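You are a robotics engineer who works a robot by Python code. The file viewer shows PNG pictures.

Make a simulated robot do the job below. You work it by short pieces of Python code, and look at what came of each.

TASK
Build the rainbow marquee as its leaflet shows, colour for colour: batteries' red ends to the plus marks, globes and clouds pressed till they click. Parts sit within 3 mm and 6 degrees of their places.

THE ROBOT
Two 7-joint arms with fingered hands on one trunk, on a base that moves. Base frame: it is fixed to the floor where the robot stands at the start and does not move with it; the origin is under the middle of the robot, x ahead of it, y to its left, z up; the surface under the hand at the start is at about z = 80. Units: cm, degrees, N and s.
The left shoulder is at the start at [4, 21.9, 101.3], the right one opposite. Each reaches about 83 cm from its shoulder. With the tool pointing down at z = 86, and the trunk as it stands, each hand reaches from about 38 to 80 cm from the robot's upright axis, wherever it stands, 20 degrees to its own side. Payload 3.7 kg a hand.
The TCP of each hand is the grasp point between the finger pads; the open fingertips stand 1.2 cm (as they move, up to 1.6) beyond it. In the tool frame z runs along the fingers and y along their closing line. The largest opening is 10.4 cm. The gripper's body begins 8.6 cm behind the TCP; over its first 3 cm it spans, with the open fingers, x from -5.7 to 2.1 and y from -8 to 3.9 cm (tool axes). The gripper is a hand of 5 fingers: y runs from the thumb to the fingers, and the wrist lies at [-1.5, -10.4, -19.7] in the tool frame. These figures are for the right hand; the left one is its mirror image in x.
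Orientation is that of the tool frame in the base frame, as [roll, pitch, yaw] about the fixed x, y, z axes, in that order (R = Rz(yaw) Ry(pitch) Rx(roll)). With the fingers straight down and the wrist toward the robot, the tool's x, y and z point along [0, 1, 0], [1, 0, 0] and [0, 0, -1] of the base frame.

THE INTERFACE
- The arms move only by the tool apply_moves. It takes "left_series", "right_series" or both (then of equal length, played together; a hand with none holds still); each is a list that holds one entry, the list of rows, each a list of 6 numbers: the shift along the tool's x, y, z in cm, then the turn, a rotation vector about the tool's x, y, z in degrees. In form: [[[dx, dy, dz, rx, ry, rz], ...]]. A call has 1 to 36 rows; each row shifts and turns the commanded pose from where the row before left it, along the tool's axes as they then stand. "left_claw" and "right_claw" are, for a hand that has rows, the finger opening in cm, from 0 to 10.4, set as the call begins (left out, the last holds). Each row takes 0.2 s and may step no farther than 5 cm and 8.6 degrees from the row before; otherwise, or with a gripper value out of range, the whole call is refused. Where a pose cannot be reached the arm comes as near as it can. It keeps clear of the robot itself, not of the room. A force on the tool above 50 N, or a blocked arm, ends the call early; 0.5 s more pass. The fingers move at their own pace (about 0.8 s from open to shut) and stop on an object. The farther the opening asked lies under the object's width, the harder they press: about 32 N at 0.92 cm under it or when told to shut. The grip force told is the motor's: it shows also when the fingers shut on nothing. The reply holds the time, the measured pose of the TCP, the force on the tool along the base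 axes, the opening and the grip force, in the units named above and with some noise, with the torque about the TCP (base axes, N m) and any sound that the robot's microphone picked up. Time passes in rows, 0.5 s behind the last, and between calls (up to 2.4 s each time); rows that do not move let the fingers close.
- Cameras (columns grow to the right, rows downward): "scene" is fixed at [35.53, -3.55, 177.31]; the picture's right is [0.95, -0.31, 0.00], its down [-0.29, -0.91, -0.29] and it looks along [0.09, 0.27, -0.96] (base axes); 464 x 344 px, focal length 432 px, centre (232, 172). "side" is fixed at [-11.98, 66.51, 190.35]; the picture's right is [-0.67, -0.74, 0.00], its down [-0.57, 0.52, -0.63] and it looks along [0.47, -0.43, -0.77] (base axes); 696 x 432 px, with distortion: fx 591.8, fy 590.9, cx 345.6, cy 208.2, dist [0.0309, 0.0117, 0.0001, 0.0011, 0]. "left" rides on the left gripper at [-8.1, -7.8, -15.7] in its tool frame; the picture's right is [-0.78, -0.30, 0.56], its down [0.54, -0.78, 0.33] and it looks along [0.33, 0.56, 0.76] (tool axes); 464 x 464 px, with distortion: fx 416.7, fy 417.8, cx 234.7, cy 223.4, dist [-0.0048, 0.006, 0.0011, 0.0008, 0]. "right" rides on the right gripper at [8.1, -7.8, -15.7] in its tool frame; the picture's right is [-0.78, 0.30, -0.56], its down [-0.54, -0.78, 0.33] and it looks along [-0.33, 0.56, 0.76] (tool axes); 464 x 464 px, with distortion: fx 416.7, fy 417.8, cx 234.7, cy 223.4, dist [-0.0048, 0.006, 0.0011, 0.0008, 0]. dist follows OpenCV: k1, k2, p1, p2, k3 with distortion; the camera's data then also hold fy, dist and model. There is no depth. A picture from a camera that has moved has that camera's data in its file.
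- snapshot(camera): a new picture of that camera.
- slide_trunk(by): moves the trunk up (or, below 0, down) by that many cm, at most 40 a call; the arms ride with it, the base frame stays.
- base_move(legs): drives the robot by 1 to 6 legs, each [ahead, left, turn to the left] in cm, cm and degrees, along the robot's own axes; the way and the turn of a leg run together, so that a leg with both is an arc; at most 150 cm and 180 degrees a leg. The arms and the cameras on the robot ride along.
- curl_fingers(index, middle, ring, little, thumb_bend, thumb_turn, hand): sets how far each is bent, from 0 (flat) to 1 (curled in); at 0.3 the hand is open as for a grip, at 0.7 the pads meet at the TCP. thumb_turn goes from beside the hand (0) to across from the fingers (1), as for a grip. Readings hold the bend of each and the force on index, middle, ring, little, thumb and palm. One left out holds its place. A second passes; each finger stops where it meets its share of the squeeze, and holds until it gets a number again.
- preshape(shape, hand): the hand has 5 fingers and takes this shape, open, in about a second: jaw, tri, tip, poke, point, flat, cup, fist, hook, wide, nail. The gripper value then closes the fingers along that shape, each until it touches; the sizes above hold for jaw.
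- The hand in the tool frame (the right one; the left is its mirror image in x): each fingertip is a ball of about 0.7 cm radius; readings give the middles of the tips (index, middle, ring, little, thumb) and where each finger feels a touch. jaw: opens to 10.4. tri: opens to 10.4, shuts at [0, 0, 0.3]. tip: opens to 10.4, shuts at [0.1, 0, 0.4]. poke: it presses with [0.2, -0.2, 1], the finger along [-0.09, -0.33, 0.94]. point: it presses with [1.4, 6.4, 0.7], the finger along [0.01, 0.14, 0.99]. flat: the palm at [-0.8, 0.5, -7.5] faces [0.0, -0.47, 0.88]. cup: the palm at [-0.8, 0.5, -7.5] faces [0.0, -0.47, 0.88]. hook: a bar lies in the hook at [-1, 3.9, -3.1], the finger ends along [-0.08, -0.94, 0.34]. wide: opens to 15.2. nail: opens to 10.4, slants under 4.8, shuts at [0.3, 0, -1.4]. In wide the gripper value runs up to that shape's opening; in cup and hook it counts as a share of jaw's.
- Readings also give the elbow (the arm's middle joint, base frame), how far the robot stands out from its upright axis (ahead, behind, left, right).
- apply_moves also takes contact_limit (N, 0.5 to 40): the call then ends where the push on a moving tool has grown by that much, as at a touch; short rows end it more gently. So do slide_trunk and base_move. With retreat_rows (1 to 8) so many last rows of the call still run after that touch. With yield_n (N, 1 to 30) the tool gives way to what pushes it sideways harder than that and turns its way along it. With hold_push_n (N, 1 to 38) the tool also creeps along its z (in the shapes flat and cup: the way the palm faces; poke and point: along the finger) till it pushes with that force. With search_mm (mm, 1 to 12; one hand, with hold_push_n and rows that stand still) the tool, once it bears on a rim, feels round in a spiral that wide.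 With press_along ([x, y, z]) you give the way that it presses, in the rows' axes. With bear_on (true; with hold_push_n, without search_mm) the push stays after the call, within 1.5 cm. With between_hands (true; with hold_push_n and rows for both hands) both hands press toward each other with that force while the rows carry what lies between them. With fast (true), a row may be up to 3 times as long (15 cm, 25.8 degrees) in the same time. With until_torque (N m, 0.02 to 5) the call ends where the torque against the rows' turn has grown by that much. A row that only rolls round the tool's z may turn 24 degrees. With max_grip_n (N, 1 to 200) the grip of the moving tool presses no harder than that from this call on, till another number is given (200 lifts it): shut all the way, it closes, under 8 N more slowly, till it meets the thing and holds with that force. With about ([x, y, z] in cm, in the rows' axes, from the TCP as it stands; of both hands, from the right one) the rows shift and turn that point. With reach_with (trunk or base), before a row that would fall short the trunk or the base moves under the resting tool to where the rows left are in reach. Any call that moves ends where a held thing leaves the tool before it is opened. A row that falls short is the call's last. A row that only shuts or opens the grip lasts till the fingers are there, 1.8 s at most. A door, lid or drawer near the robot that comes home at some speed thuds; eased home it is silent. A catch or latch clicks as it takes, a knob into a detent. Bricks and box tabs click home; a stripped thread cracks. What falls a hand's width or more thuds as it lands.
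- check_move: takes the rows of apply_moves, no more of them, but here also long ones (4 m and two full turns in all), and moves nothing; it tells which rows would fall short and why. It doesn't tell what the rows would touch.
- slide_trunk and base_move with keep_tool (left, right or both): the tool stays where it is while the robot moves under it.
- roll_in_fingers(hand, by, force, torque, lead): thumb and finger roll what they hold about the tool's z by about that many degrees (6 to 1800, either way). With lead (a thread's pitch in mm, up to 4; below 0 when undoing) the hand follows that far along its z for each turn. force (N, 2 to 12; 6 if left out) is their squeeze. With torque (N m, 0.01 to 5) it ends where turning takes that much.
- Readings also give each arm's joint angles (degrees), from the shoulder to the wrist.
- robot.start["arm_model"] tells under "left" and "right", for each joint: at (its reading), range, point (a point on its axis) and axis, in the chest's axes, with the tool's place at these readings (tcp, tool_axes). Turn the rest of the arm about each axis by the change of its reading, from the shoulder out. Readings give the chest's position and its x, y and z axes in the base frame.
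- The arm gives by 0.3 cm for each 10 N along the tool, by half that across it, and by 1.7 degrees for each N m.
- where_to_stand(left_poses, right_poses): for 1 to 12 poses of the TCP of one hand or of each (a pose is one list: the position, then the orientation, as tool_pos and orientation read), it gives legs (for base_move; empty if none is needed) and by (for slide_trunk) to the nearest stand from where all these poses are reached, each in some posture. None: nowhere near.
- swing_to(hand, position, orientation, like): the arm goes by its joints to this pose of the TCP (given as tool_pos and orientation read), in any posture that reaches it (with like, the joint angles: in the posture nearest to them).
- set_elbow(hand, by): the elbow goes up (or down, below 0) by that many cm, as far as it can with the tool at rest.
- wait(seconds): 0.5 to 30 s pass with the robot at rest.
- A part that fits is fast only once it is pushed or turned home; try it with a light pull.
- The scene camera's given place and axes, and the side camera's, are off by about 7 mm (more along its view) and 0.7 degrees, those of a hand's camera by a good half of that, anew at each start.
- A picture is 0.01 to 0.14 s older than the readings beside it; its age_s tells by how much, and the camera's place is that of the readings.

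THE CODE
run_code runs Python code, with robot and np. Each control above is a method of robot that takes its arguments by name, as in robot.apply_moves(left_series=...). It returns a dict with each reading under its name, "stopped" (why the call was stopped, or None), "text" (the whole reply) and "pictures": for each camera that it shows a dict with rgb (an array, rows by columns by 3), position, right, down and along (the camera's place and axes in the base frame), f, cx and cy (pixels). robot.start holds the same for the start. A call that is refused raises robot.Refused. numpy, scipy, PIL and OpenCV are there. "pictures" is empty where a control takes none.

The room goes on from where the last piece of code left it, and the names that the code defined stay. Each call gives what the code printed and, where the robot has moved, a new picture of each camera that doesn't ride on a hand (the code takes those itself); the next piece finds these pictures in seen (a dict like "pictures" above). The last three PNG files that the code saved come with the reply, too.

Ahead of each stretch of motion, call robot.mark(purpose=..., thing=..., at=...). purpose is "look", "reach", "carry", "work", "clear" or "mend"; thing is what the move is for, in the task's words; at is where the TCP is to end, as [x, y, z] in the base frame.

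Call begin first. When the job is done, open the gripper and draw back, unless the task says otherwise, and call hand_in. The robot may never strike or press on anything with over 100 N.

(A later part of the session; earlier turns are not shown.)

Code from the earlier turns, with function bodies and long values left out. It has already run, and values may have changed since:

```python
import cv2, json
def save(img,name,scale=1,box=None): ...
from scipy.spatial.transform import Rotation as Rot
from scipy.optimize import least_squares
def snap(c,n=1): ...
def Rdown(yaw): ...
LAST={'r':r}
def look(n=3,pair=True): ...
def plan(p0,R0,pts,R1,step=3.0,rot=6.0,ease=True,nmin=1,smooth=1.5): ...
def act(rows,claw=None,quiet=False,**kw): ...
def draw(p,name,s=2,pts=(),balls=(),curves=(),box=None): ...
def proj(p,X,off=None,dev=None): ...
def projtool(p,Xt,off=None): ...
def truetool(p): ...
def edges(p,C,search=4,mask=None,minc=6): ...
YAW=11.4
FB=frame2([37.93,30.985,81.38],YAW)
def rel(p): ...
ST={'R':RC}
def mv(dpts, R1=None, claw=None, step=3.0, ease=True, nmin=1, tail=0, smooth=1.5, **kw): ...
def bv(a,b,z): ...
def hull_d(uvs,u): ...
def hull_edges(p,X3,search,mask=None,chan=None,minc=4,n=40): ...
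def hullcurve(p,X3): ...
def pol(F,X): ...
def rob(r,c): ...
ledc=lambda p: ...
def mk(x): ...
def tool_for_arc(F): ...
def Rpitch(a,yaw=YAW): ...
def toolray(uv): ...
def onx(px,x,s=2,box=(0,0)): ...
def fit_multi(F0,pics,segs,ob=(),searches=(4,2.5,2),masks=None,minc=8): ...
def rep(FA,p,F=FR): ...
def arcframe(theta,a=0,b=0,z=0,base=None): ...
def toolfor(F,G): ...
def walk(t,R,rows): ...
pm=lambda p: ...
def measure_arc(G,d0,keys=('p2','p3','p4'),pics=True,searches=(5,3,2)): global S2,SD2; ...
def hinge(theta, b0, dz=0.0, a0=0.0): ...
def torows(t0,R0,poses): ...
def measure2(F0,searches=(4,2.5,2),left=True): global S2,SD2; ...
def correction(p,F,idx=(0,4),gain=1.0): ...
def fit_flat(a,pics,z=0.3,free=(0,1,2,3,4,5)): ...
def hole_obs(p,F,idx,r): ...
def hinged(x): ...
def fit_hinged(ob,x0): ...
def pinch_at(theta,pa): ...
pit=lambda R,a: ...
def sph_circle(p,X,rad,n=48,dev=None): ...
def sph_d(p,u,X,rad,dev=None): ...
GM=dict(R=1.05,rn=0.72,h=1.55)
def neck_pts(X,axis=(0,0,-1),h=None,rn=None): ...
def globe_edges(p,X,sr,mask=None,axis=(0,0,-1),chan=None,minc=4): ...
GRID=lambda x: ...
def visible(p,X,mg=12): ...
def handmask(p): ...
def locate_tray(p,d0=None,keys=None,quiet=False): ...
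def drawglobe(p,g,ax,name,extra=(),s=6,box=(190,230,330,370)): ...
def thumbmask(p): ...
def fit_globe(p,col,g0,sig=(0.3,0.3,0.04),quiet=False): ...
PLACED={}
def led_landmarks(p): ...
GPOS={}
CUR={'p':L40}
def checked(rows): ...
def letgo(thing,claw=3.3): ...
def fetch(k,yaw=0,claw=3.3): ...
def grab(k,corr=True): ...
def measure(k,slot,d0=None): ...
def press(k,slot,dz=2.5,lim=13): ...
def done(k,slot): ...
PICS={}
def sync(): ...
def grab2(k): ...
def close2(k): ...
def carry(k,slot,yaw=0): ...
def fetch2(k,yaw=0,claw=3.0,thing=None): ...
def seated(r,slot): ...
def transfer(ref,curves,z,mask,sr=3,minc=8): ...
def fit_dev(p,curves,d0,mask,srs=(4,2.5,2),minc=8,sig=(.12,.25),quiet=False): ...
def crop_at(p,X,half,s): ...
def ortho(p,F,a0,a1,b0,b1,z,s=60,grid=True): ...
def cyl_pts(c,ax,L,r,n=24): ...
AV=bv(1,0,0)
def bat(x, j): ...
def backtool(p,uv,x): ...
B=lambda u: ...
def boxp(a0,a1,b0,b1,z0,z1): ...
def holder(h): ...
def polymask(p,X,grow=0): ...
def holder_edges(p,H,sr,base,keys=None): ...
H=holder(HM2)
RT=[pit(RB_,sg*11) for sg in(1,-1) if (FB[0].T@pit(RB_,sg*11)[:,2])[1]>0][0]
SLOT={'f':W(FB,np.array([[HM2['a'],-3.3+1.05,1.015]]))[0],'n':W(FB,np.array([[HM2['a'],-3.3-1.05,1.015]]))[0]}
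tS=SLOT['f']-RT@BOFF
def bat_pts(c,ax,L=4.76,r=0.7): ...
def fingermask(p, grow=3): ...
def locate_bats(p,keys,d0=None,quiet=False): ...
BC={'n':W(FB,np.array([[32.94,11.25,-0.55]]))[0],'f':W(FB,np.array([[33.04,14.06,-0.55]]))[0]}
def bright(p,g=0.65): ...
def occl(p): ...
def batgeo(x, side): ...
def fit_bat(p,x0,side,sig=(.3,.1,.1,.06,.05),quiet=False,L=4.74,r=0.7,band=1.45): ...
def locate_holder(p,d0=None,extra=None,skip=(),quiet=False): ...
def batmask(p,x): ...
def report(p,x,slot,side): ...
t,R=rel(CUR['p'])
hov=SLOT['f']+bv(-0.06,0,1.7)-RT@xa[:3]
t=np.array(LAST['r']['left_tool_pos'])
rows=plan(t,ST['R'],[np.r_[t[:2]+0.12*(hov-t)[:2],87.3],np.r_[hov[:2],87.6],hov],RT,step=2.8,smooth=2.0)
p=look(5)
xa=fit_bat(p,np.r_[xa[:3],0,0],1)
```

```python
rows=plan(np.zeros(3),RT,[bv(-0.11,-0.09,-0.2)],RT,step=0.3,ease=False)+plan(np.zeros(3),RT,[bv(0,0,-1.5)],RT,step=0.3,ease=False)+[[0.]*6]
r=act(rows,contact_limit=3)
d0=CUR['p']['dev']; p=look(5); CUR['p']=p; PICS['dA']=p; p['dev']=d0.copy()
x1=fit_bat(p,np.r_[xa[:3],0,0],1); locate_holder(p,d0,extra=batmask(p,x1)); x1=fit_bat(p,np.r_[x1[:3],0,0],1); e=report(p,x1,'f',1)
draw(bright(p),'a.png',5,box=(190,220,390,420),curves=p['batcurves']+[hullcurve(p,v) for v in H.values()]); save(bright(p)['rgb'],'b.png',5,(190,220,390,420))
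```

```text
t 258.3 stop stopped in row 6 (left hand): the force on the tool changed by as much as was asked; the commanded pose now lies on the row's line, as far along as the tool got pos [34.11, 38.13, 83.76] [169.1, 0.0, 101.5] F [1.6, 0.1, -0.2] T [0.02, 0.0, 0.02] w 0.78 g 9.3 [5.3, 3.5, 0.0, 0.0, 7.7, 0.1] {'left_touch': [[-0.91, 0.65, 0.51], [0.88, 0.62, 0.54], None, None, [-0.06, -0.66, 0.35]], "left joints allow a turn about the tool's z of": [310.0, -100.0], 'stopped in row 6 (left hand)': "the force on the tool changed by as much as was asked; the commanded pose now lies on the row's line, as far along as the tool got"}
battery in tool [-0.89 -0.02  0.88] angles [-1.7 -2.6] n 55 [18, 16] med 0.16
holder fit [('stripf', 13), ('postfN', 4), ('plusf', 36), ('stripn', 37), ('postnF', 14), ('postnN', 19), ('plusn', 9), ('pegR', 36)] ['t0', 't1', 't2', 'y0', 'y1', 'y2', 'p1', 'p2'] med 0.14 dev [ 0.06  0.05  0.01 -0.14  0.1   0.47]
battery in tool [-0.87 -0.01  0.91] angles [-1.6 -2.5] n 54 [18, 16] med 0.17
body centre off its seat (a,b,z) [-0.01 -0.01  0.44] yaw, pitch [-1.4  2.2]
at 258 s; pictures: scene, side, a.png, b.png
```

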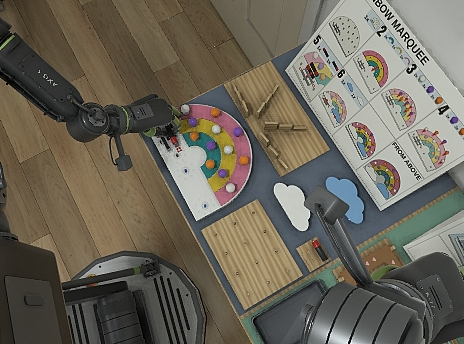

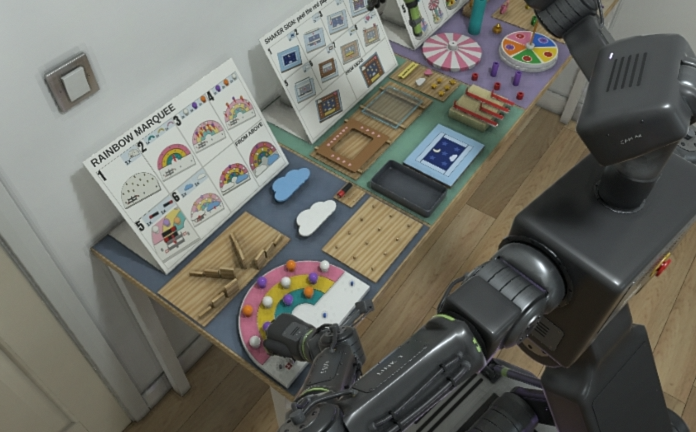

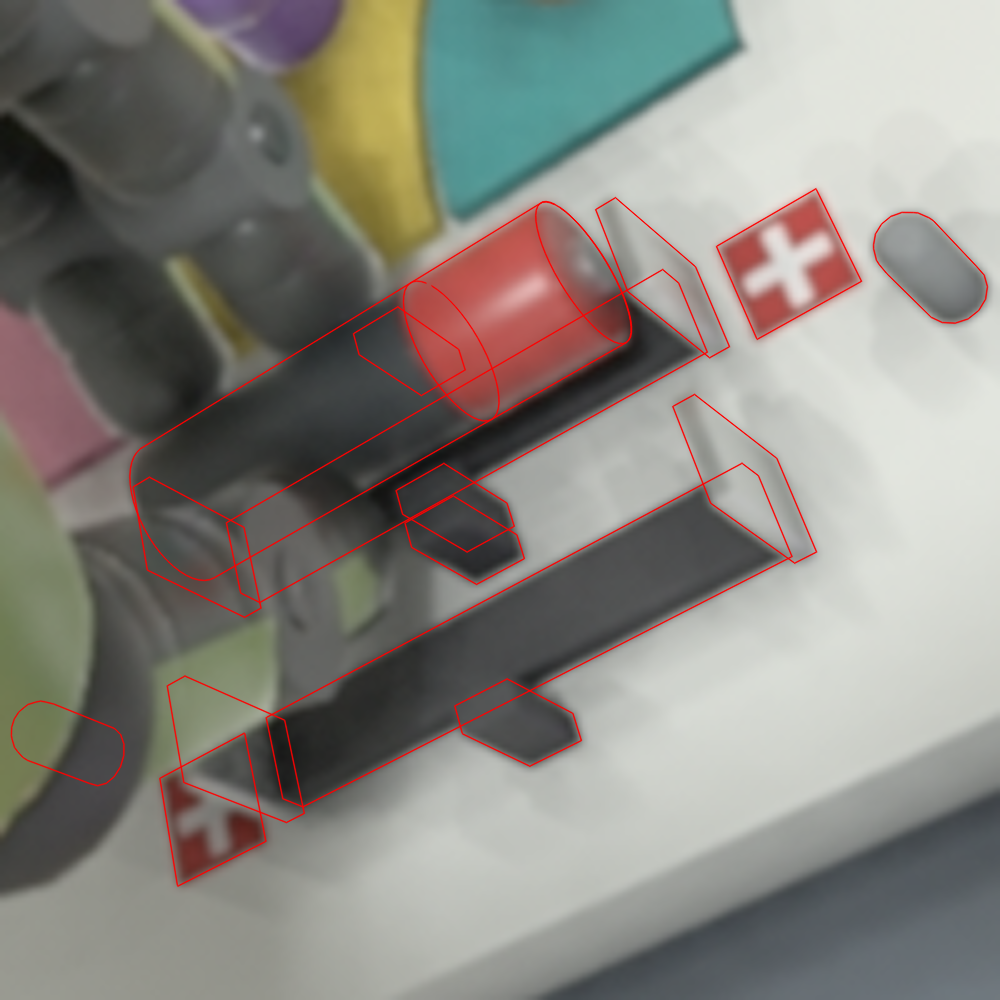

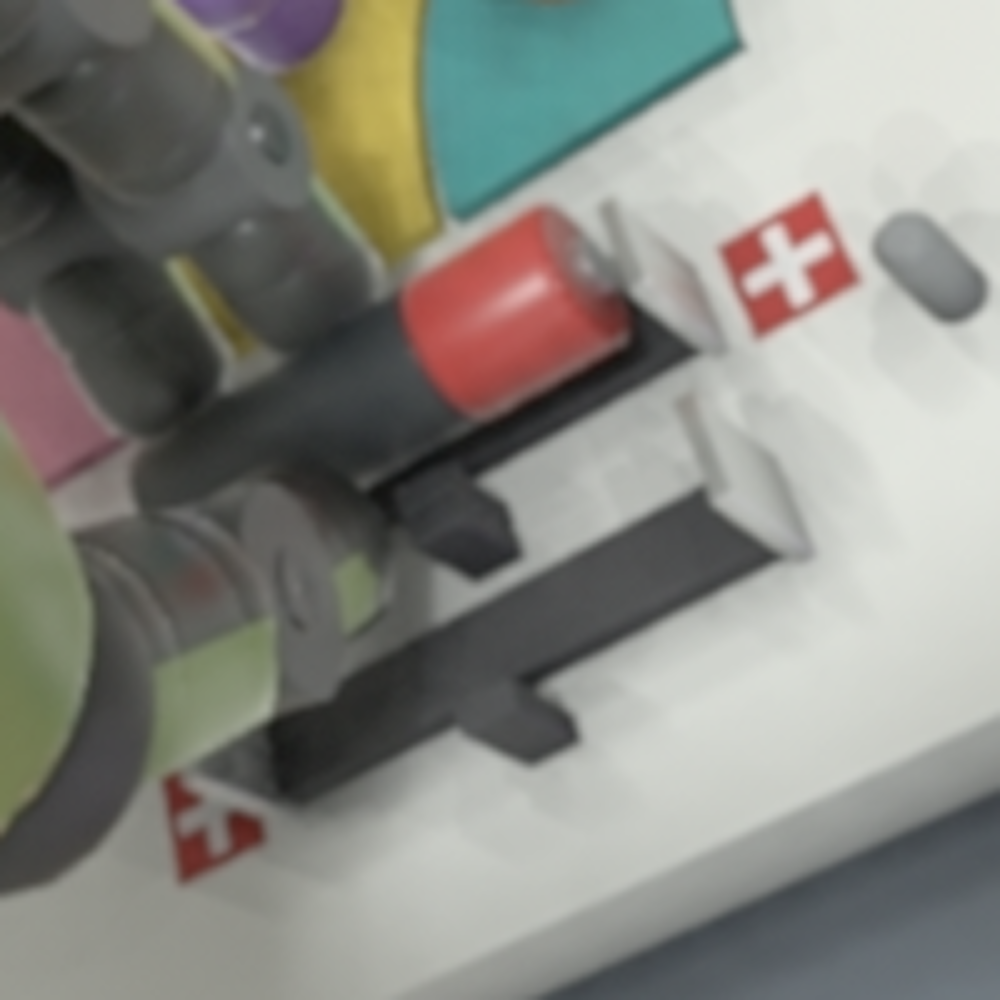

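```python
r=mv(bv(0,0.1,-0.45),step=0.15,ease=False,tail=2,contact_limit=3)
d0=CUR['p']['dev']; p=look(5); CUR['p']=p; p['dev']=d0.copy()
x1=fit_bat(p,np.r_[xa[:3],0,0],1); locate_holder(p,d0,extra=batmask(p,x1),quiet=True); x1=fit_bat(p,np.r_[x1[:3],0,0],1); e=report(p,x1,'f',1)
draw(bright(p),'a.png',5,box=(190,220,390,420),curves=[hullcurve(p,bat_pts(SLOT['f']-0.06*AV,AV))])
```

```text
t 259.4 stop stopped in row 3 (left hand): the force on the tool changed by as much as was asked; the commanded pose now lies on the row's line, as far along as the tool got pos [34.11, 38.14, 83.71] [169.0, 0.0, 101.5] F [0.6, -0.7, 1.0] T [-0.04, -0.01, 0.0] w 0.77 g 8.8 [5.6, 3.6, 0.0, 0.0, 8.0, 0.0] {'left_touch': [[-0.85, 0.68, 0.54], [0.92, 0.56, 0.46], None, None, [-0.04, -0.68, 0.4]], "left joints allow a turn about the tool's z of": [300.0, -100.0], 'stopped in row 3 (left hand)': "the force on the tool changed by as much as was asked; the commanded pose now lies on the row's line, as far along as the tool got"}
battery in tool [-0.88 -0.01  0.87] angles [-1.7 -3. ] n 55 [18, 17] med 0.19
battery in tool [-0.87  0.    0.91] angles [-1.6 -2.8] n 54 [18, 17] med 0.18
body centre off its seat (a,b,z) [-0.02  0.01  0.4 ] yaw, pitch [-1.5  2.6]
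at 259 s; pictures: scene, side, a.png
```

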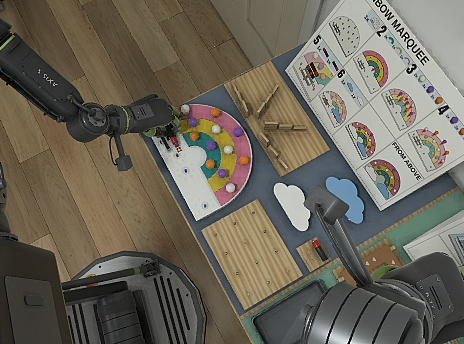

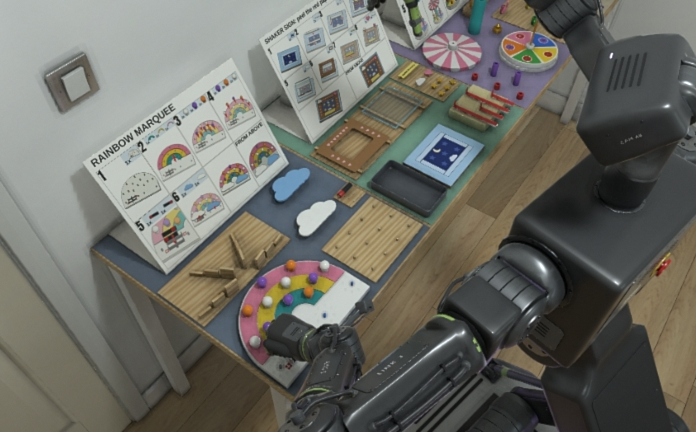

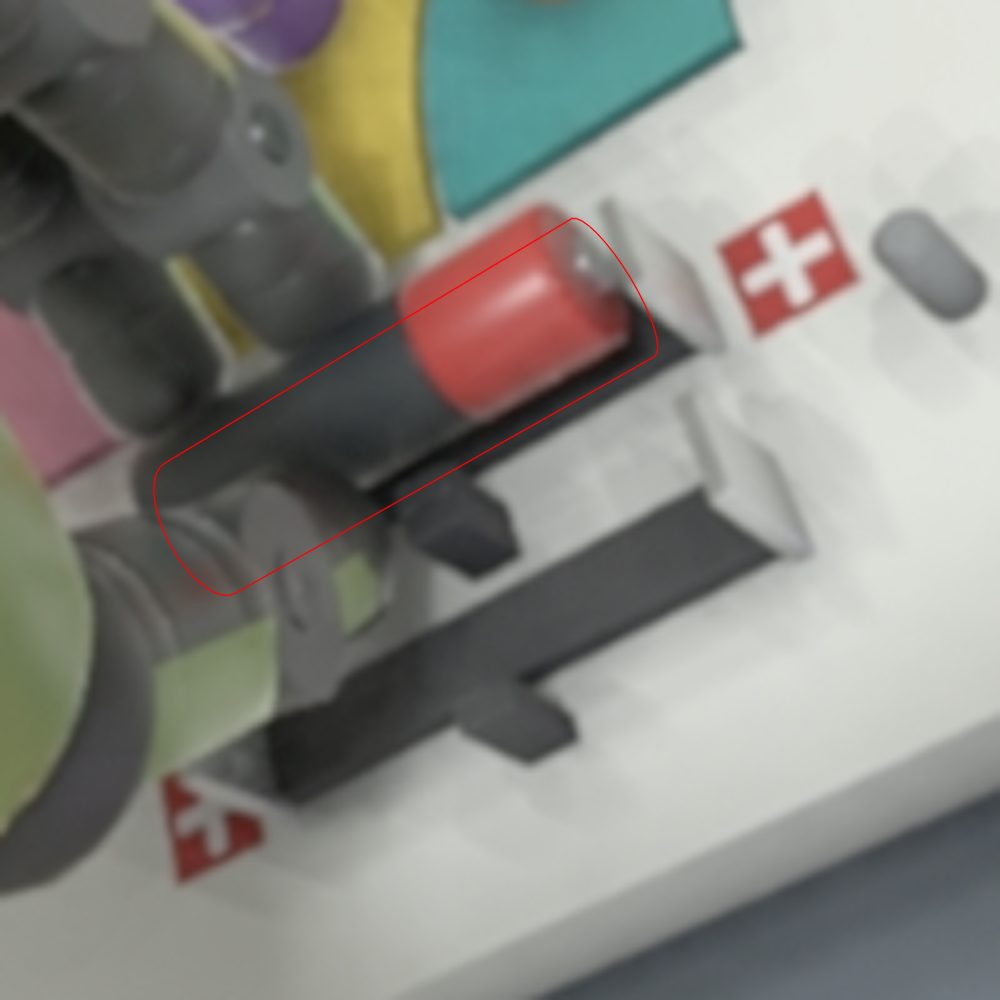

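```python
robot.mark(purpose='clear',thing='battery',at=[34.1,38.1,83.7])
r=act([[0.]*6]*2,claw=1.9)
d0=CUR['p']['dev']; p=look(5); CUR['p']=p; p['dev']=d0.copy(); t,R=rel(p)
xs=np.r_[R.T@(SLOT['f']-0.06*AV-t),0,0]
locate_holder(p,d0,extra=batmask(p,xs)|batmask(p,x1),quiet=True); x2=fit_bat(p,xs,1,sig=(.2,.1,.2,.03,.05)); e=report(p,x2,'f',1)
draw(bright(p),'a.png',5,box=(190,220,390,420),curves=[hullcurve(p,bat_pts(SLOT['f']-0.06*AV,AV))])
```

```text
t 260.9 stop None pos [34.08, 38.37, 83.6] [169.1, -0.1, 101.5] F [-0.4, 0.3, 0.7] T [0.0, -0.04, -0.02] w 1.93 g 0.0 [0.0, 0.0, 0.1, 0.1, 0.0, 0.0] {'left_mean force': [0.42, -0.16, 0.28], "left joints allow a turn about the tool's z of": [300.0, -100.0]}
battery in tool [-0.85 -0.18  1.4 ] angles [-0.7  0.2] n 42 [6, 12] med 0.42
body centre off its seat (a,b,z) [-0.06 -0.1  -0.14] yaw, pitch [-0.1 -0.3]
at 261 s; pictures: scene, side, a.png
```

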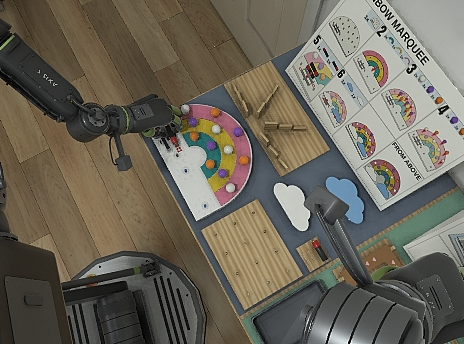

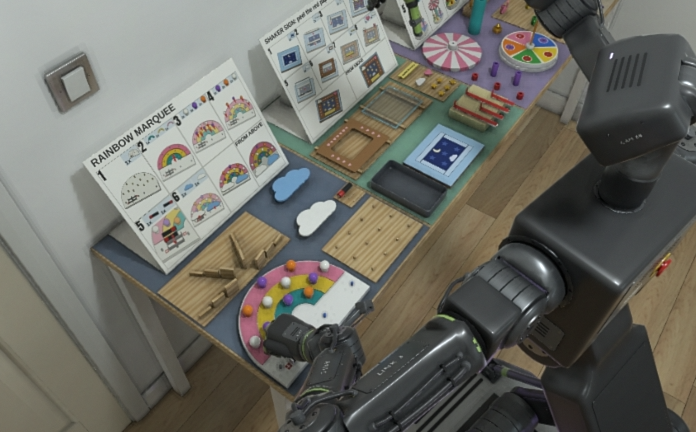

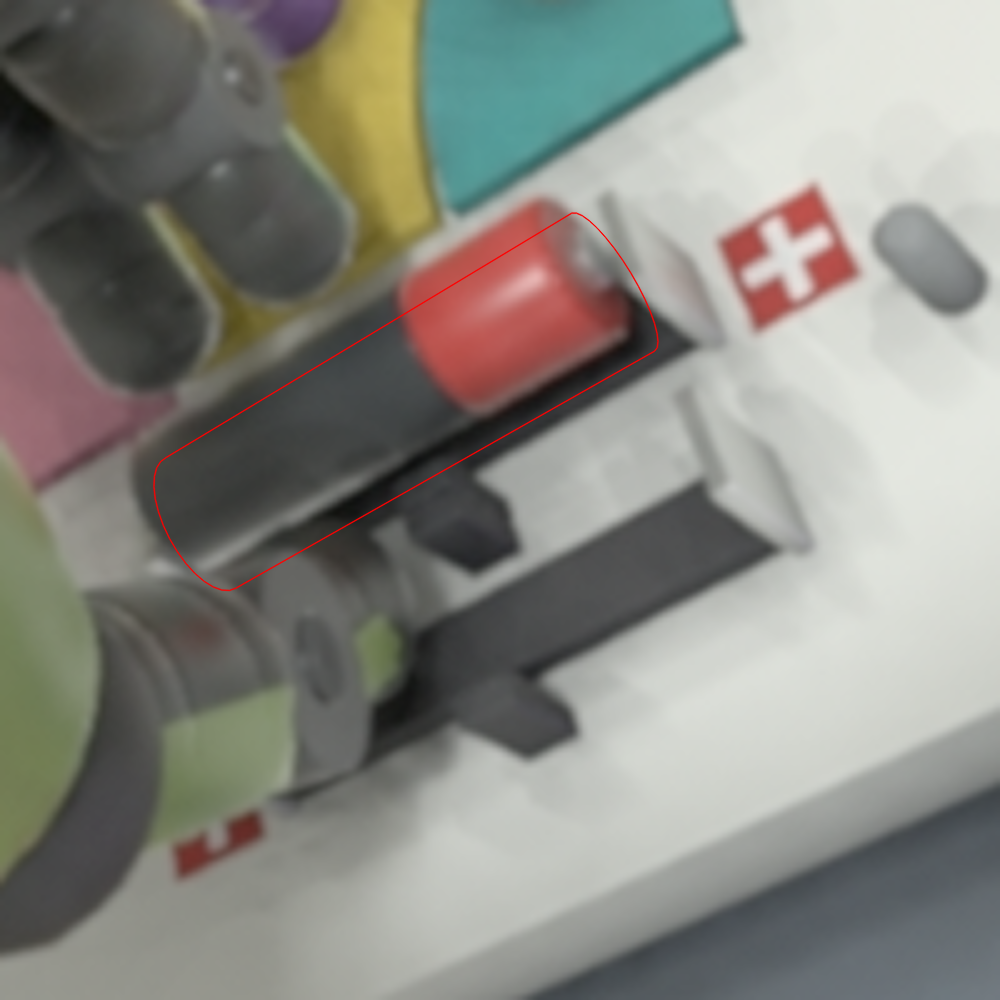

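```python
p=CUR['p']; t,R=rel(p)
x2=fit_bat(p,np.r_[R.T@(SLOT['f']+bv(-0.06,0,0.42)-t),0,0],1,sig=(.2,.03,.2,.02,.05)); e=report(p,x2,'f',1)
c=t+R@x2[:3]; print('tool',x2[:3])
tp_=c-RT@np.array([0,0.2,1.62])+[0,0,0.3]; print(FB[0].T@(tp_-t))
draw(bright(p),'a.png',5,box=(190,220,390,420),curves=p['batcurves'])
```

```text
battery in tool [-0.89  0.03  0.89] angles [-1.2 -2.6] n 80 [18, 17] med 0.22
body centre off its seat (a,b,z) [-0.03  0.01  0.4 ] yaw, pitch [-1.   2.4]
tool [-0.89  0.03  0.89]
[ 0.89 -0.3   0.99]
at 261 s; pictures: a.png
```

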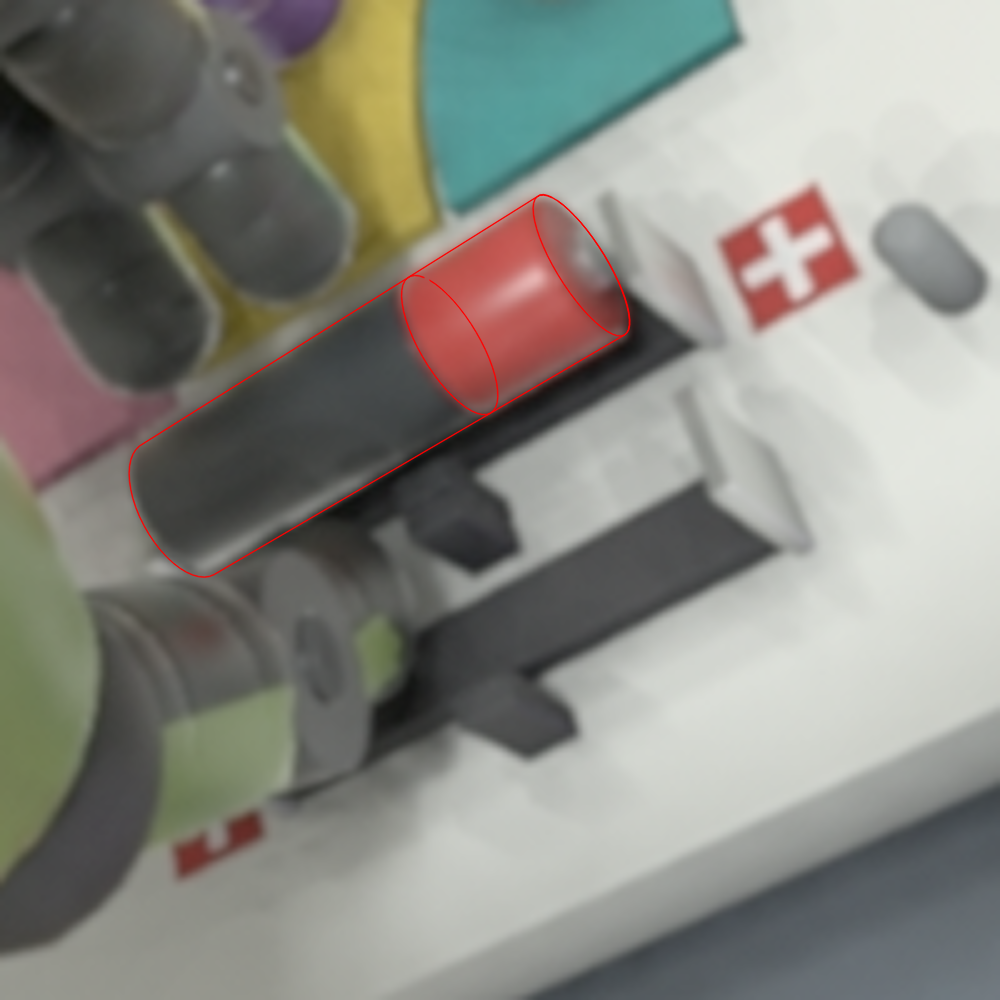

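```python
robot.mark(purpose='work',thing='battery',at=list(SLOT['f']-RT@np.array([0,0,1.6])))
r=mv([bv(0.2,0,0.7),bv(0.89,-0.1,1.1)],step=0.7,smooth=0.3,quiet=True)
r=act([[0.]*6]+plan(np.zeros(3),RT,[bv(0,0,-1.6)],RT,step=0.27,ease=False)+[[0.]*6],claw=0.1,contact_limit=14); print(r.get('heard'))
d0=CUR['p']['dev']; p=look(5); CUR['p']=p; p['dev']=d0.copy(); t,R=rel(p)
xs=np.r_[R.T@(SLOT['f']-0.06*AV-t),0,0]
locate_holder(p,d0,extra=batmask(p,xs)|batmask(p,xs-[0,0,0.4,0,0]),quiet=True)
draw(bright(p),'a.png',5,box=(170,220,370,420),curves=[hullcurve(p,bat_pts(SLOT['f']-0.06*AV,AV))])
```

```text
t 264.6 stop stopped in row 7 (left hand): the force on the tool changed by as much as was asked; the commanded pose now lies on the row's line, as far along as the tool got pos [34.28, 37.55, 84.23] [168.5, -0.4, 101.4] F [0.9, 1.2, 2.8] T [0.05, -0.04, -0.02] w 0.02 g 4.6 [0.1, 0.1, 0.1, 0.0, 0.1, 0.0] {"left joints allow a turn about the tool's z of": [310.0, -100.0], 'heard': 'snap', 'stopped in row 7 (left hand)': "the force on the tool changed by as much as was asked; the commanded pose now lies on the row's line, as far along as the tool got"}
snap
at 265 s; pictures: scene, side, a.png
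```

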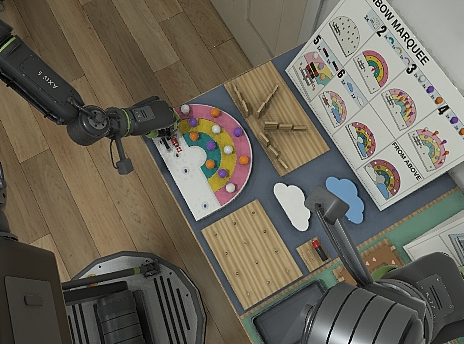

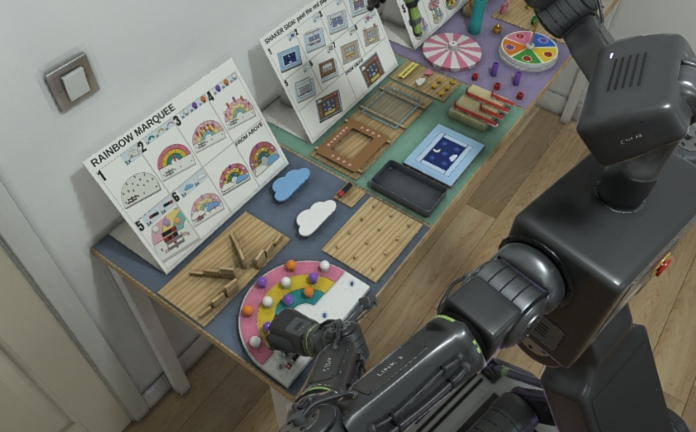

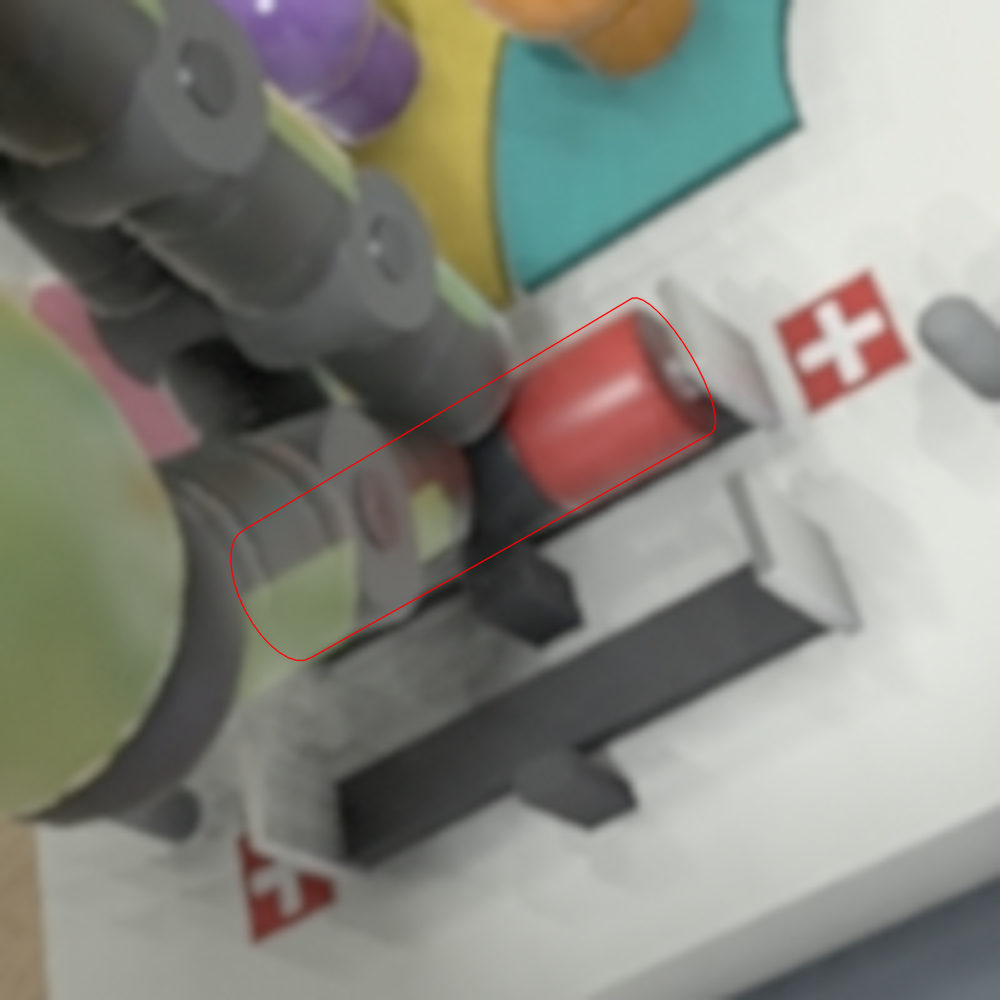

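```python
RP=pit(Rdown(YAW),-4); BOFF=np.array([-1.0,-0.05,0.77]); tB=BC['f']-RP@BOFF+np.array([0.15,-0.03,0.08])
t0=np.array(LAST['r']['left_tool_pos']); sync()
robot.mark(purpose='reach',thing='battery',at=list(tB))
rows=plan(t0,ST['R'],[np.r_[t0[:2],87.2],np.r_[tB[:2],86.2],tB+[0,0,1.8]],RP,step=3.2,smooth=2.0)
r=act(checked(rows),claw=2.0); ST['R']=RP
p=look(4); E=locate_bats(p,'f',np.array([-0.18,0.05,-0.08,0,0,0.12])); CUR['p']=p; PICS['hB']=p; t,R=rel(p); print('battery in tool',R.T@(BC['f']-t),p['tips'].round(2).tolist())
xb=fit_bat(p,np.r_[R.T@(BC['f']-t),(R.T@AV)[1:]],-1,sig=(.3,.2,.03,.03,.01)); print(FB[0].T@(t+R@xb[:3]-BC['f']))
draw(bright(p),'a.png',5,box=(170,200,370,390),curves=p['batcurves'])
PICS['sideB']=snap('side',8); PICS['sceneB']=snap('scene',8)
```

```text
t 269.0 stop None pos [57.94, 1.98, 83.76] [176.4, 0.5, 101.5] F [0.3, 1.0, -0.5] T [-0.02, 0.02, 0.02] w 1.82 g 0.1 [0.1, 0.0, 0.0, 0.0, 0.1, 0.0] {"left joints allow a turn about the tool's z of": [120.0, -60.0]}
battery fit [('f', 49)] 0.3 [-0.07 -0.   -0.06 -0.   -0.02  0.1 ]
battery in tool [-0.72  0.09  2.8 ] [[-0.81, 1.71, 0.38], [0.84, 1.71, 0.45], [2.48, -0.68, -5.52], [3.73, -0.82, -6.15], [0.09, -1.83, 0.3]]
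battery in tool [-0.73  0.14  2.79] angles [-1.8  1. ] n 73 [17, 15] med 0.51
[0.01 0.05 0.01]
at 269 s; pictures: scene, side, a.png
```

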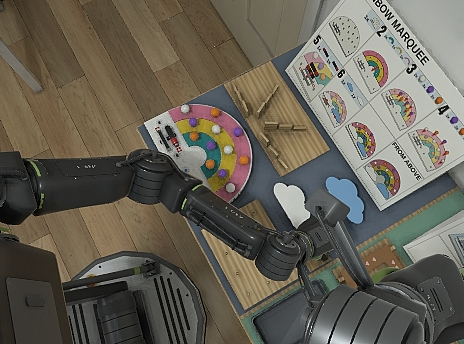

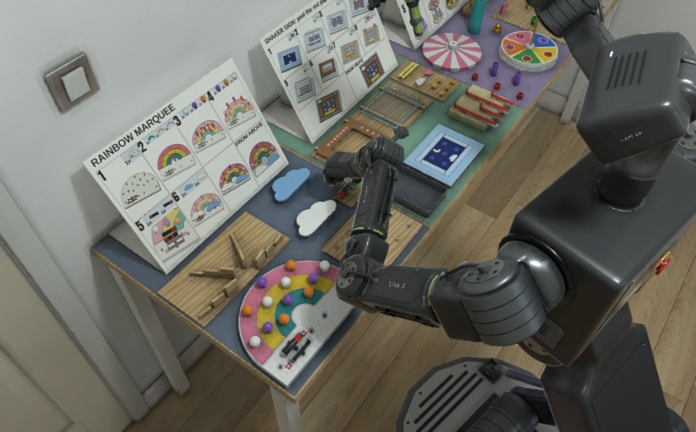

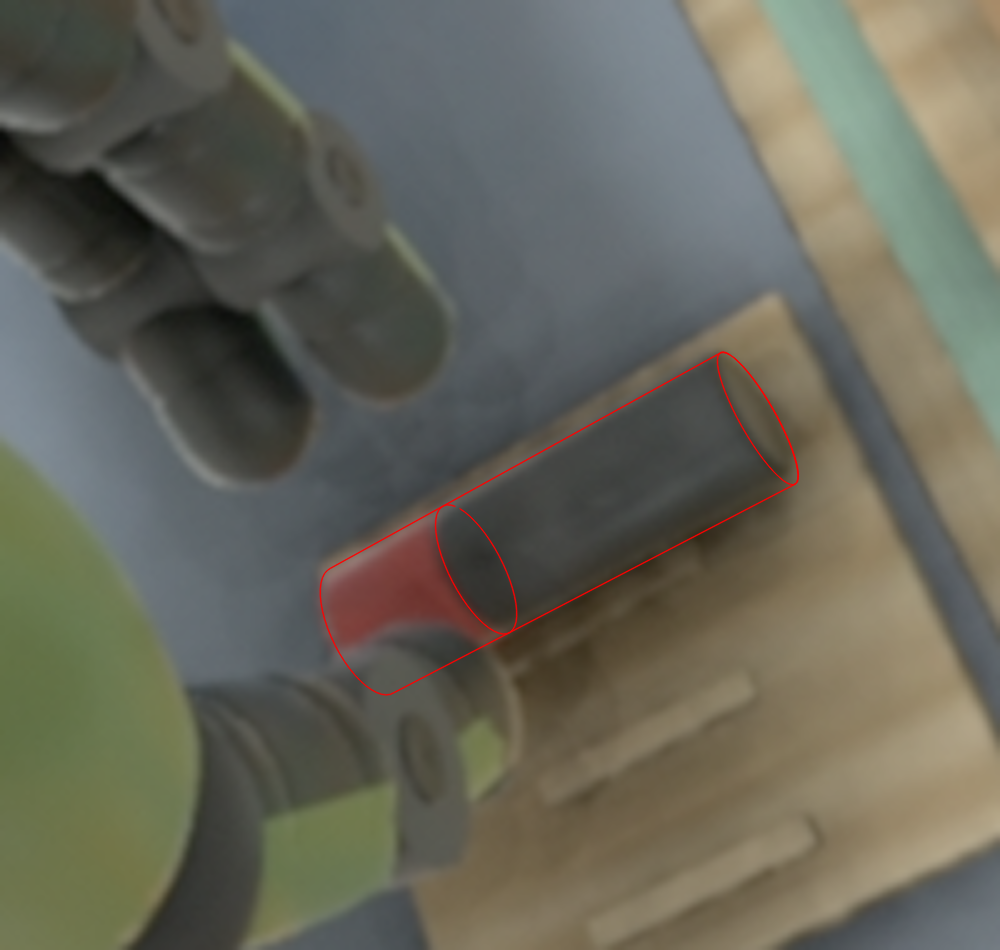

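```python
p=CUR['p']; t,R=rel(p); d=R@(np.array([-0.73,0.12,2.8])-[-0.93,0.0,0.82])
r=mv(d,step=0.7,tail=1,contact_limit=3.5)
p=look(4); E=locate_bats(p,'f',CUR['p']['dev']); CUR['p']=p; t,R=rel(p); g=R.T@(BC['f']-t); print('battery in tool',g)
if abs(g[2]-0.82)<0.17 and abs(g[1])<0.25:
    r=act([[0.]*6]*3,claw=0,max_grip_n=9)
    p=look(4); p['dev']=CUR['p']['dev'].copy(); CUR['p']=p; print(p['tips'].round(2).tolist())
    xb=fit_bat(p,np.array([g[0],0.5*(p['tips'][4,1]+p['tips'][:2,1].mean())+0.08,0.76,0,0]),-1)
    draw(bright(p),'a.png',5,box=(170,200,370,390),curves=p['batcurves'])
```

```text
t 270.5 stop None pos [58.2, 2.31, 81.74] [176.5, 0.5, 101.5] F [-0.1, 0.1, 1.9] T [0.0, 0.04, 0.02] w 1.85 g 0.1 [0.0, 0.0, 0.0, 0.0, 2.4, 0.1] {'left_touch': [None, None, None, None, [-0.34, -2.13, 1.1]], "left joints allow a turn about the tool's z of": [110.0, -60.0]}
battery fit [('f', 41)] 0.31 [-0.16  0.09 -0.04 -0.01 -0.02  0.12]
battery in tool [-0.94 -0.08  0.77]
t 272.2 stop None pos [58.2, 2.18, 81.62] [176.5, 0.5, 101.5] F [-0.1, -0.2, 3.0] T [-0.02, 0.05, 0.04] w 0.78 g 9.2 [5.0, 3.4, 0.0, 0.0, 10.0, 0.0] {'left_mean force': [-0.56, -0.17, 3.22], 'left_touch': [[-0.94, 0.54, 0.47], [0.91, 0.63, 0.47], None, None, [-0.05, -0.88, 0.43]], "left joints allow a turn about the tool's z of": [110.0, -60.0]}
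[[-0.93, 0.96, 0.4], [0.97, 0.95, 0.24], [2.49, -0.7, -6.21], [3.59, -0.72, -6.73], [0.0, -1.27, 0.26]]
battery in tool [-0.92 -0.12  0.77] angles [1.1 2.9] n 42 [9, 18] med 0.3
at 272 s; pictures: scene, side, a.png
```

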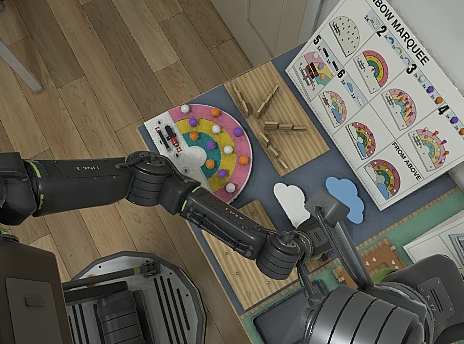

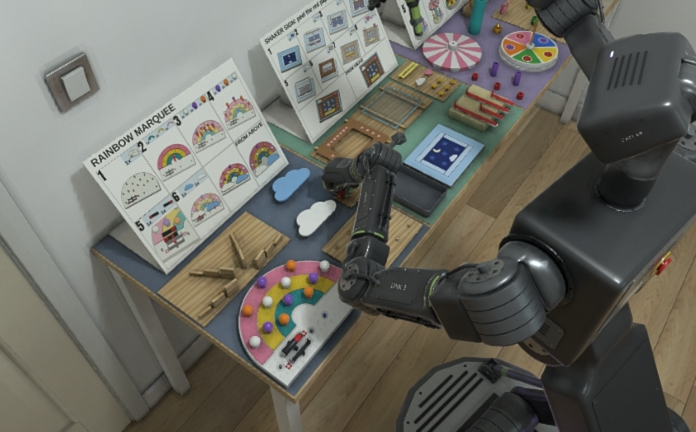

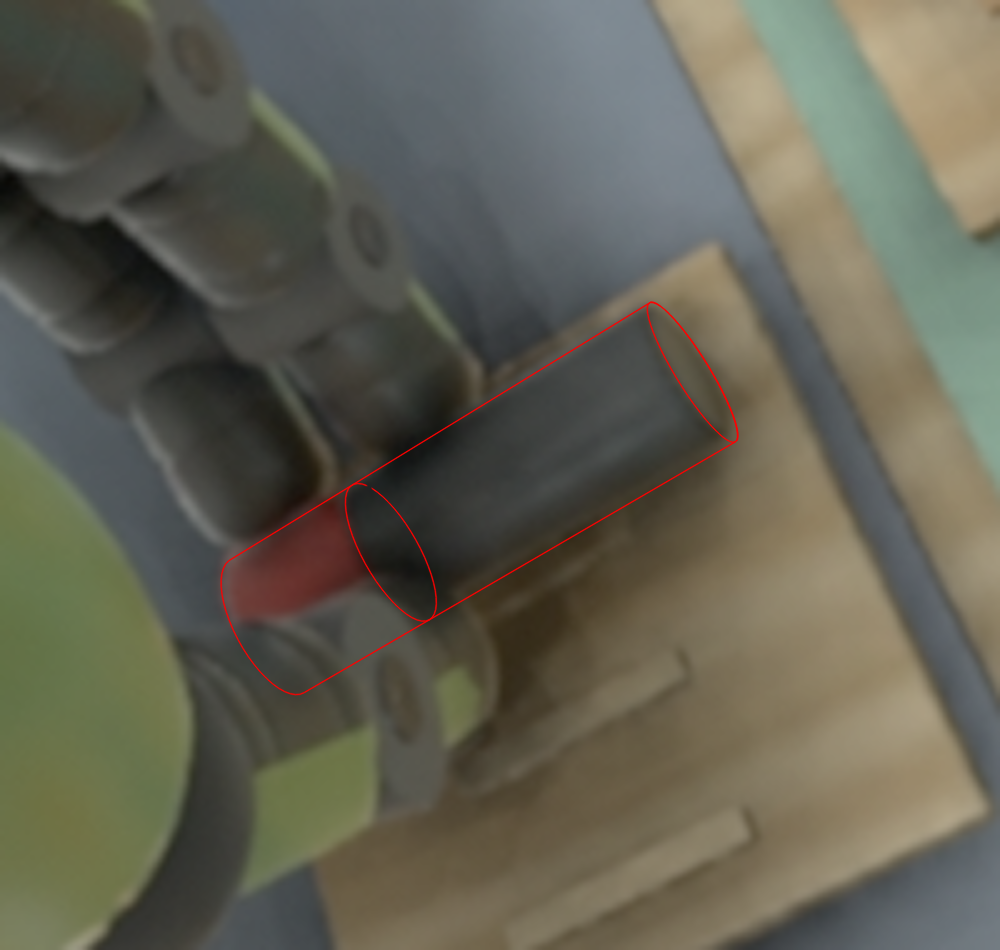

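```python
RT2=pit(Rdown(YAW),-12)
hov=SLOT['n']+bv(0.06,0,1.75)-RT2@xb[:3]; t=np.array(LAST['r']['left_tool_pos'])-[0,0,0.1]; sync()
robot.mark(purpose='carry',thing='battery',at=list(hov-[0,0,1.3]))
rows=plan(t,ST['R'],[t+[0,0,1.6]],ST['R'],step=0.8,ease=False)+plan(t+[0,0,1.6],ST['R'],[np.r_[t[:2]+0.06*(hov-t)[:2],87.3],np.r_[hov[:2],87.6],hov],RT2,step=2.9,smooth=2.0)
r=act(checked(rows)); ST['R']=RT2
p=look(5); CUR['p']=p; PICS['sB']=p; p['dev']=np.zeros(6)
def m2(p,x): return batmask(p,x)|polymask(p,bat_pts(SLOT['f'],AV,5.1),3)
xb=fit_bat(p,np.r_[xb[:3],0,0],-1); locate_holder(p,extra=m2(p,xb)); xb=fit_bat(p,np.r_[xb[:3],0,0],-1); e=report(p,xb,'n',-1)
draw(bright(p),'a.png',4,box=(170,200,420,450),curves=p['batcurves']+[hullcurve(p,v) for v in H.values()]); save(p['rgb'],'b.png',2)
```

```text
t 277.6 stop None pos [32.28, 38.17, 85.01] [168.2, -0.3, 101.4] F [0.1, -0.2, 0.4] T [0.02, 0.02, 0.02] w 0.72 g 9.2 [4.3, 3.4, 0.0, 0.0, 7.7, 0.0] {'left_touch': [[-0.92, 0.47, 0.53], [0.79, 0.68, 0.61], None, None, [-0.06, -0.77, 0.53]], "left joints allow a turn about the tool's z of": [50.0, -100.0]}
battery in tool [-0.93 -0.09  0.81] angles [-2.8  0.3] n 51 [9, 16] med 0.44
holder fit [('postfF', 6), ('plusf', 36), ('stripn', 29), ('postnF', 4), ('postnN', 18), ('pegR', 36)] ['t0', 't1', 't2', 'y0', 'y1', 'y2', 'p1', 'p2'] med 0.13 dev [-0.12 -0.04 -0.02 -0.23  0.07  0.37]
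battery in tool [-0.92 -0.07  0.84] angles [-2.9  0.4] n 51 [8, 16] med 0.42
body centre off its seat (a,b,z) [-0.29  0.15  1.75] yaw, pitch [-2.3 -1. ]
at 278 s; pictures: scene, side, a.png, b.png
```

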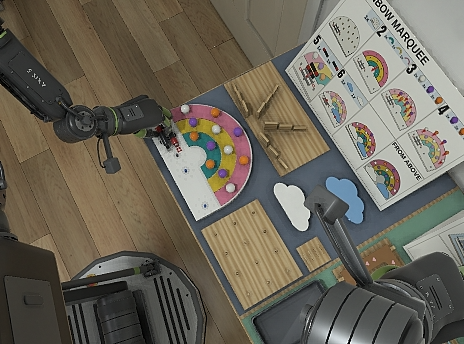

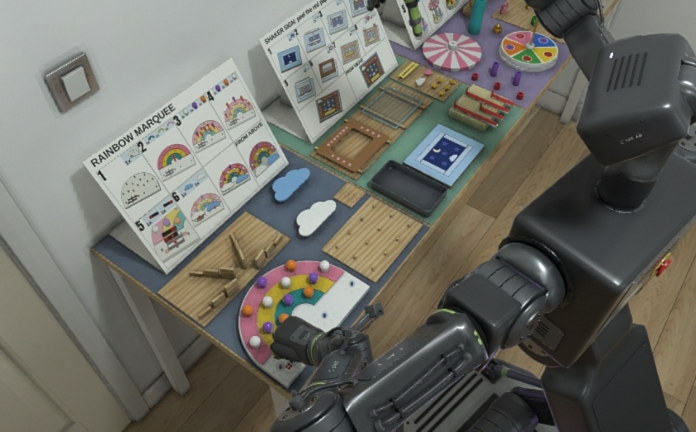

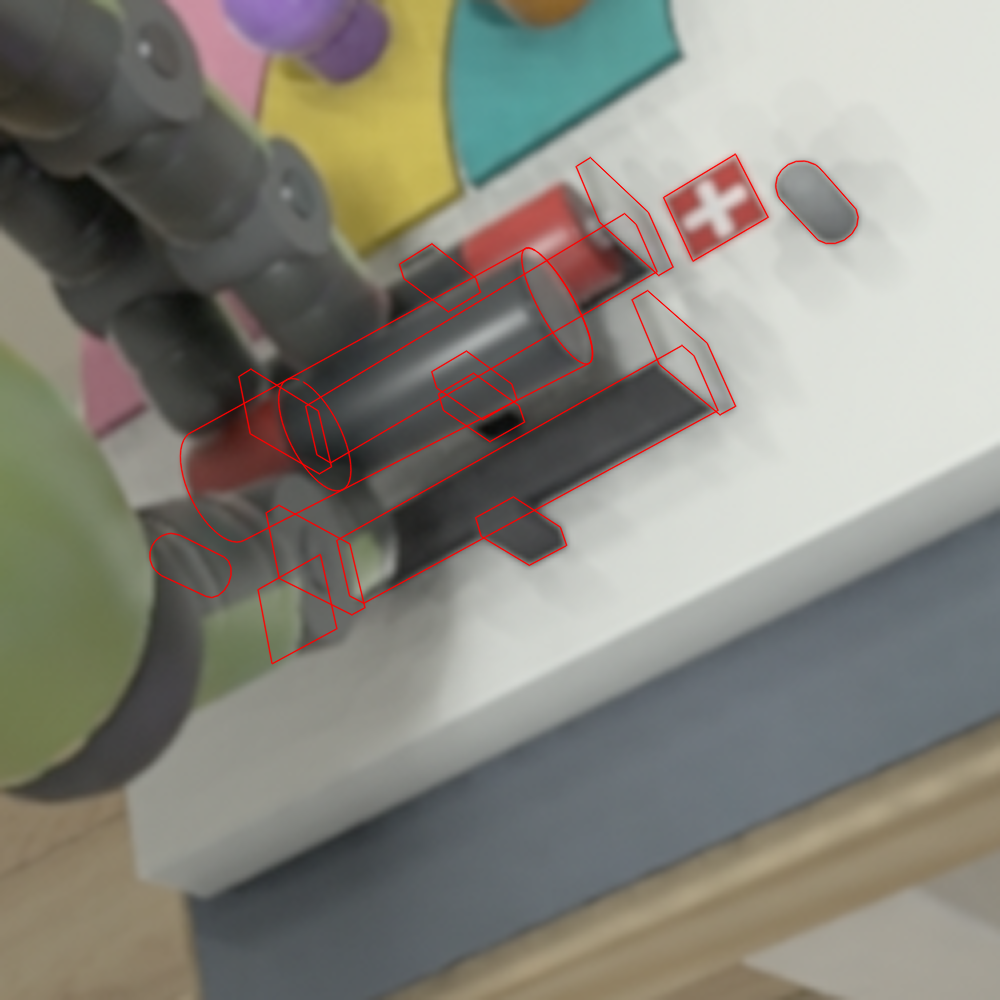

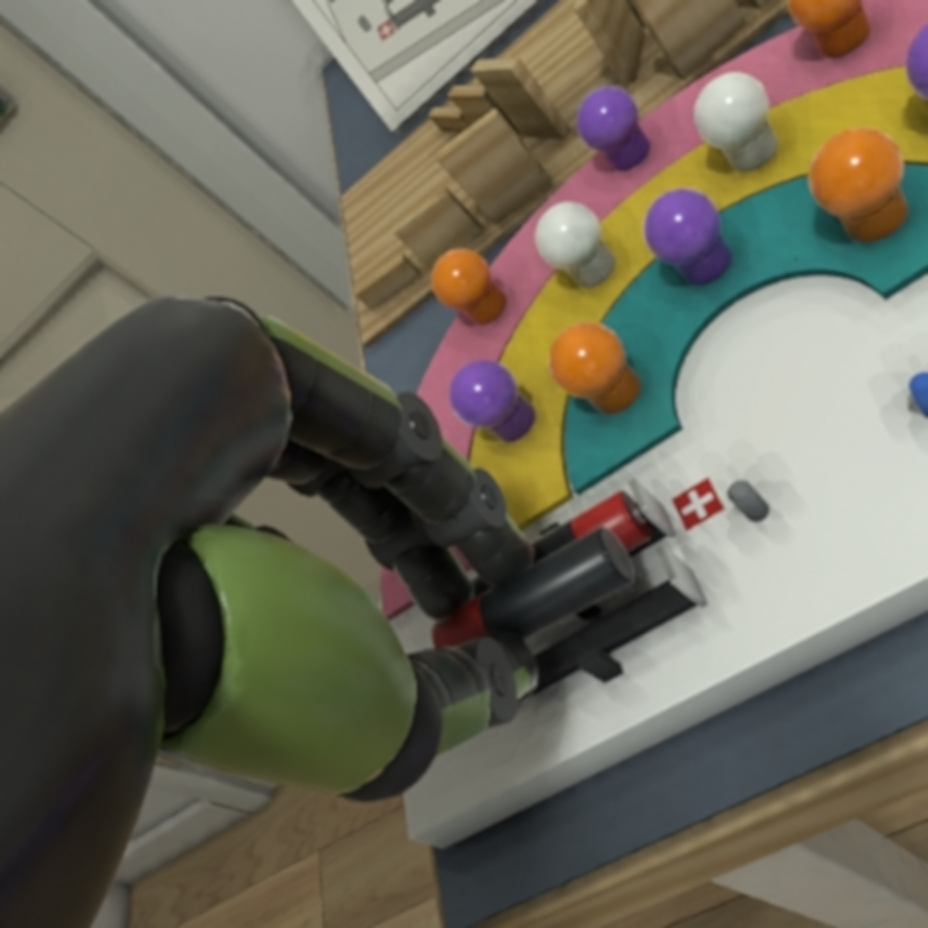

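```python
R3=Rot.from_rotvec([0,0,np.radians(1.2)]).as_matrix()@RT2
rows=plan(np.zeros(3),RT2,[bv(0.29,-0.17,-0.2)],R3,step=0.2,ease=False)+plan(np.zeros(3),R3,[bv(0,0,-1.35)],R3,step=0.27,ease=False)+[[0.]*6]
r=act(rows,contact_limit=3); ST['R']=R3
d0=CUR['p']['dev']; p=look(5); CUR['p']=p; PICS['dB']=p; p['dev']=d0.copy()
x1=fit_bat(p,np.r_[xb[:3],0,0],-1); locate_holder(p,d0,extra=m2(p,x1),quiet=True); x1=fit_bat(p,np.r_[x1[:3],0,0],-1); e=report(p,x1,'n',-1)
draw(bright(p),'a.png',5,box=(170,220,370,420),curves=p['batcurves']+[hullcurve(p,v) for k,v in H.items() if k.startswith('plate')]); save(bright(p)['rgb'],'b.png',5,(170,220,370,420))
```

```text
t 279.8 stop stopped in row 8 (left hand): the force on the tool changed by as much as was asked; the commanded pose now lies on the row's line, as far along as the tool got pos [32.06, 37.82, 83.74] [168.0, 0.0, 102.5] F [1.1, 0.4, 1.7] T [0.02, 0.0, 0.0] w 0.72 g 9.0 [5.7, 3.0, 0.0, 0.0, 7.3, 0.1] {'left_touch': [[-0.91, 0.43, 0.46], [0.89, 0.44, 0.55], None, None, [0.06, -0.72, 0.53]], "left joints allow a turn about the tool's z of": [50.0, -100.0], 'stopped in row 8 (left hand)': "the force on the tool changed by as much as was asked; the commanded pose now lies on the row's line, as far along as the tool got"}
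battery in tool [-0.89 -0.11  0.85] angles [-0.5 -1.2] n 56 [10, 14] med 0.31
battery in tool [-0.89 -0.12  0.84] angles [-0.5 -1.3] n 55 [10, 13] med 0.3
body centre off its seat (a,b,z) [-0.01 -0.03  0.57] yaw, pitch [1.  1.4]
at 280 s; pictures: scene, side, a.png, b.png
```

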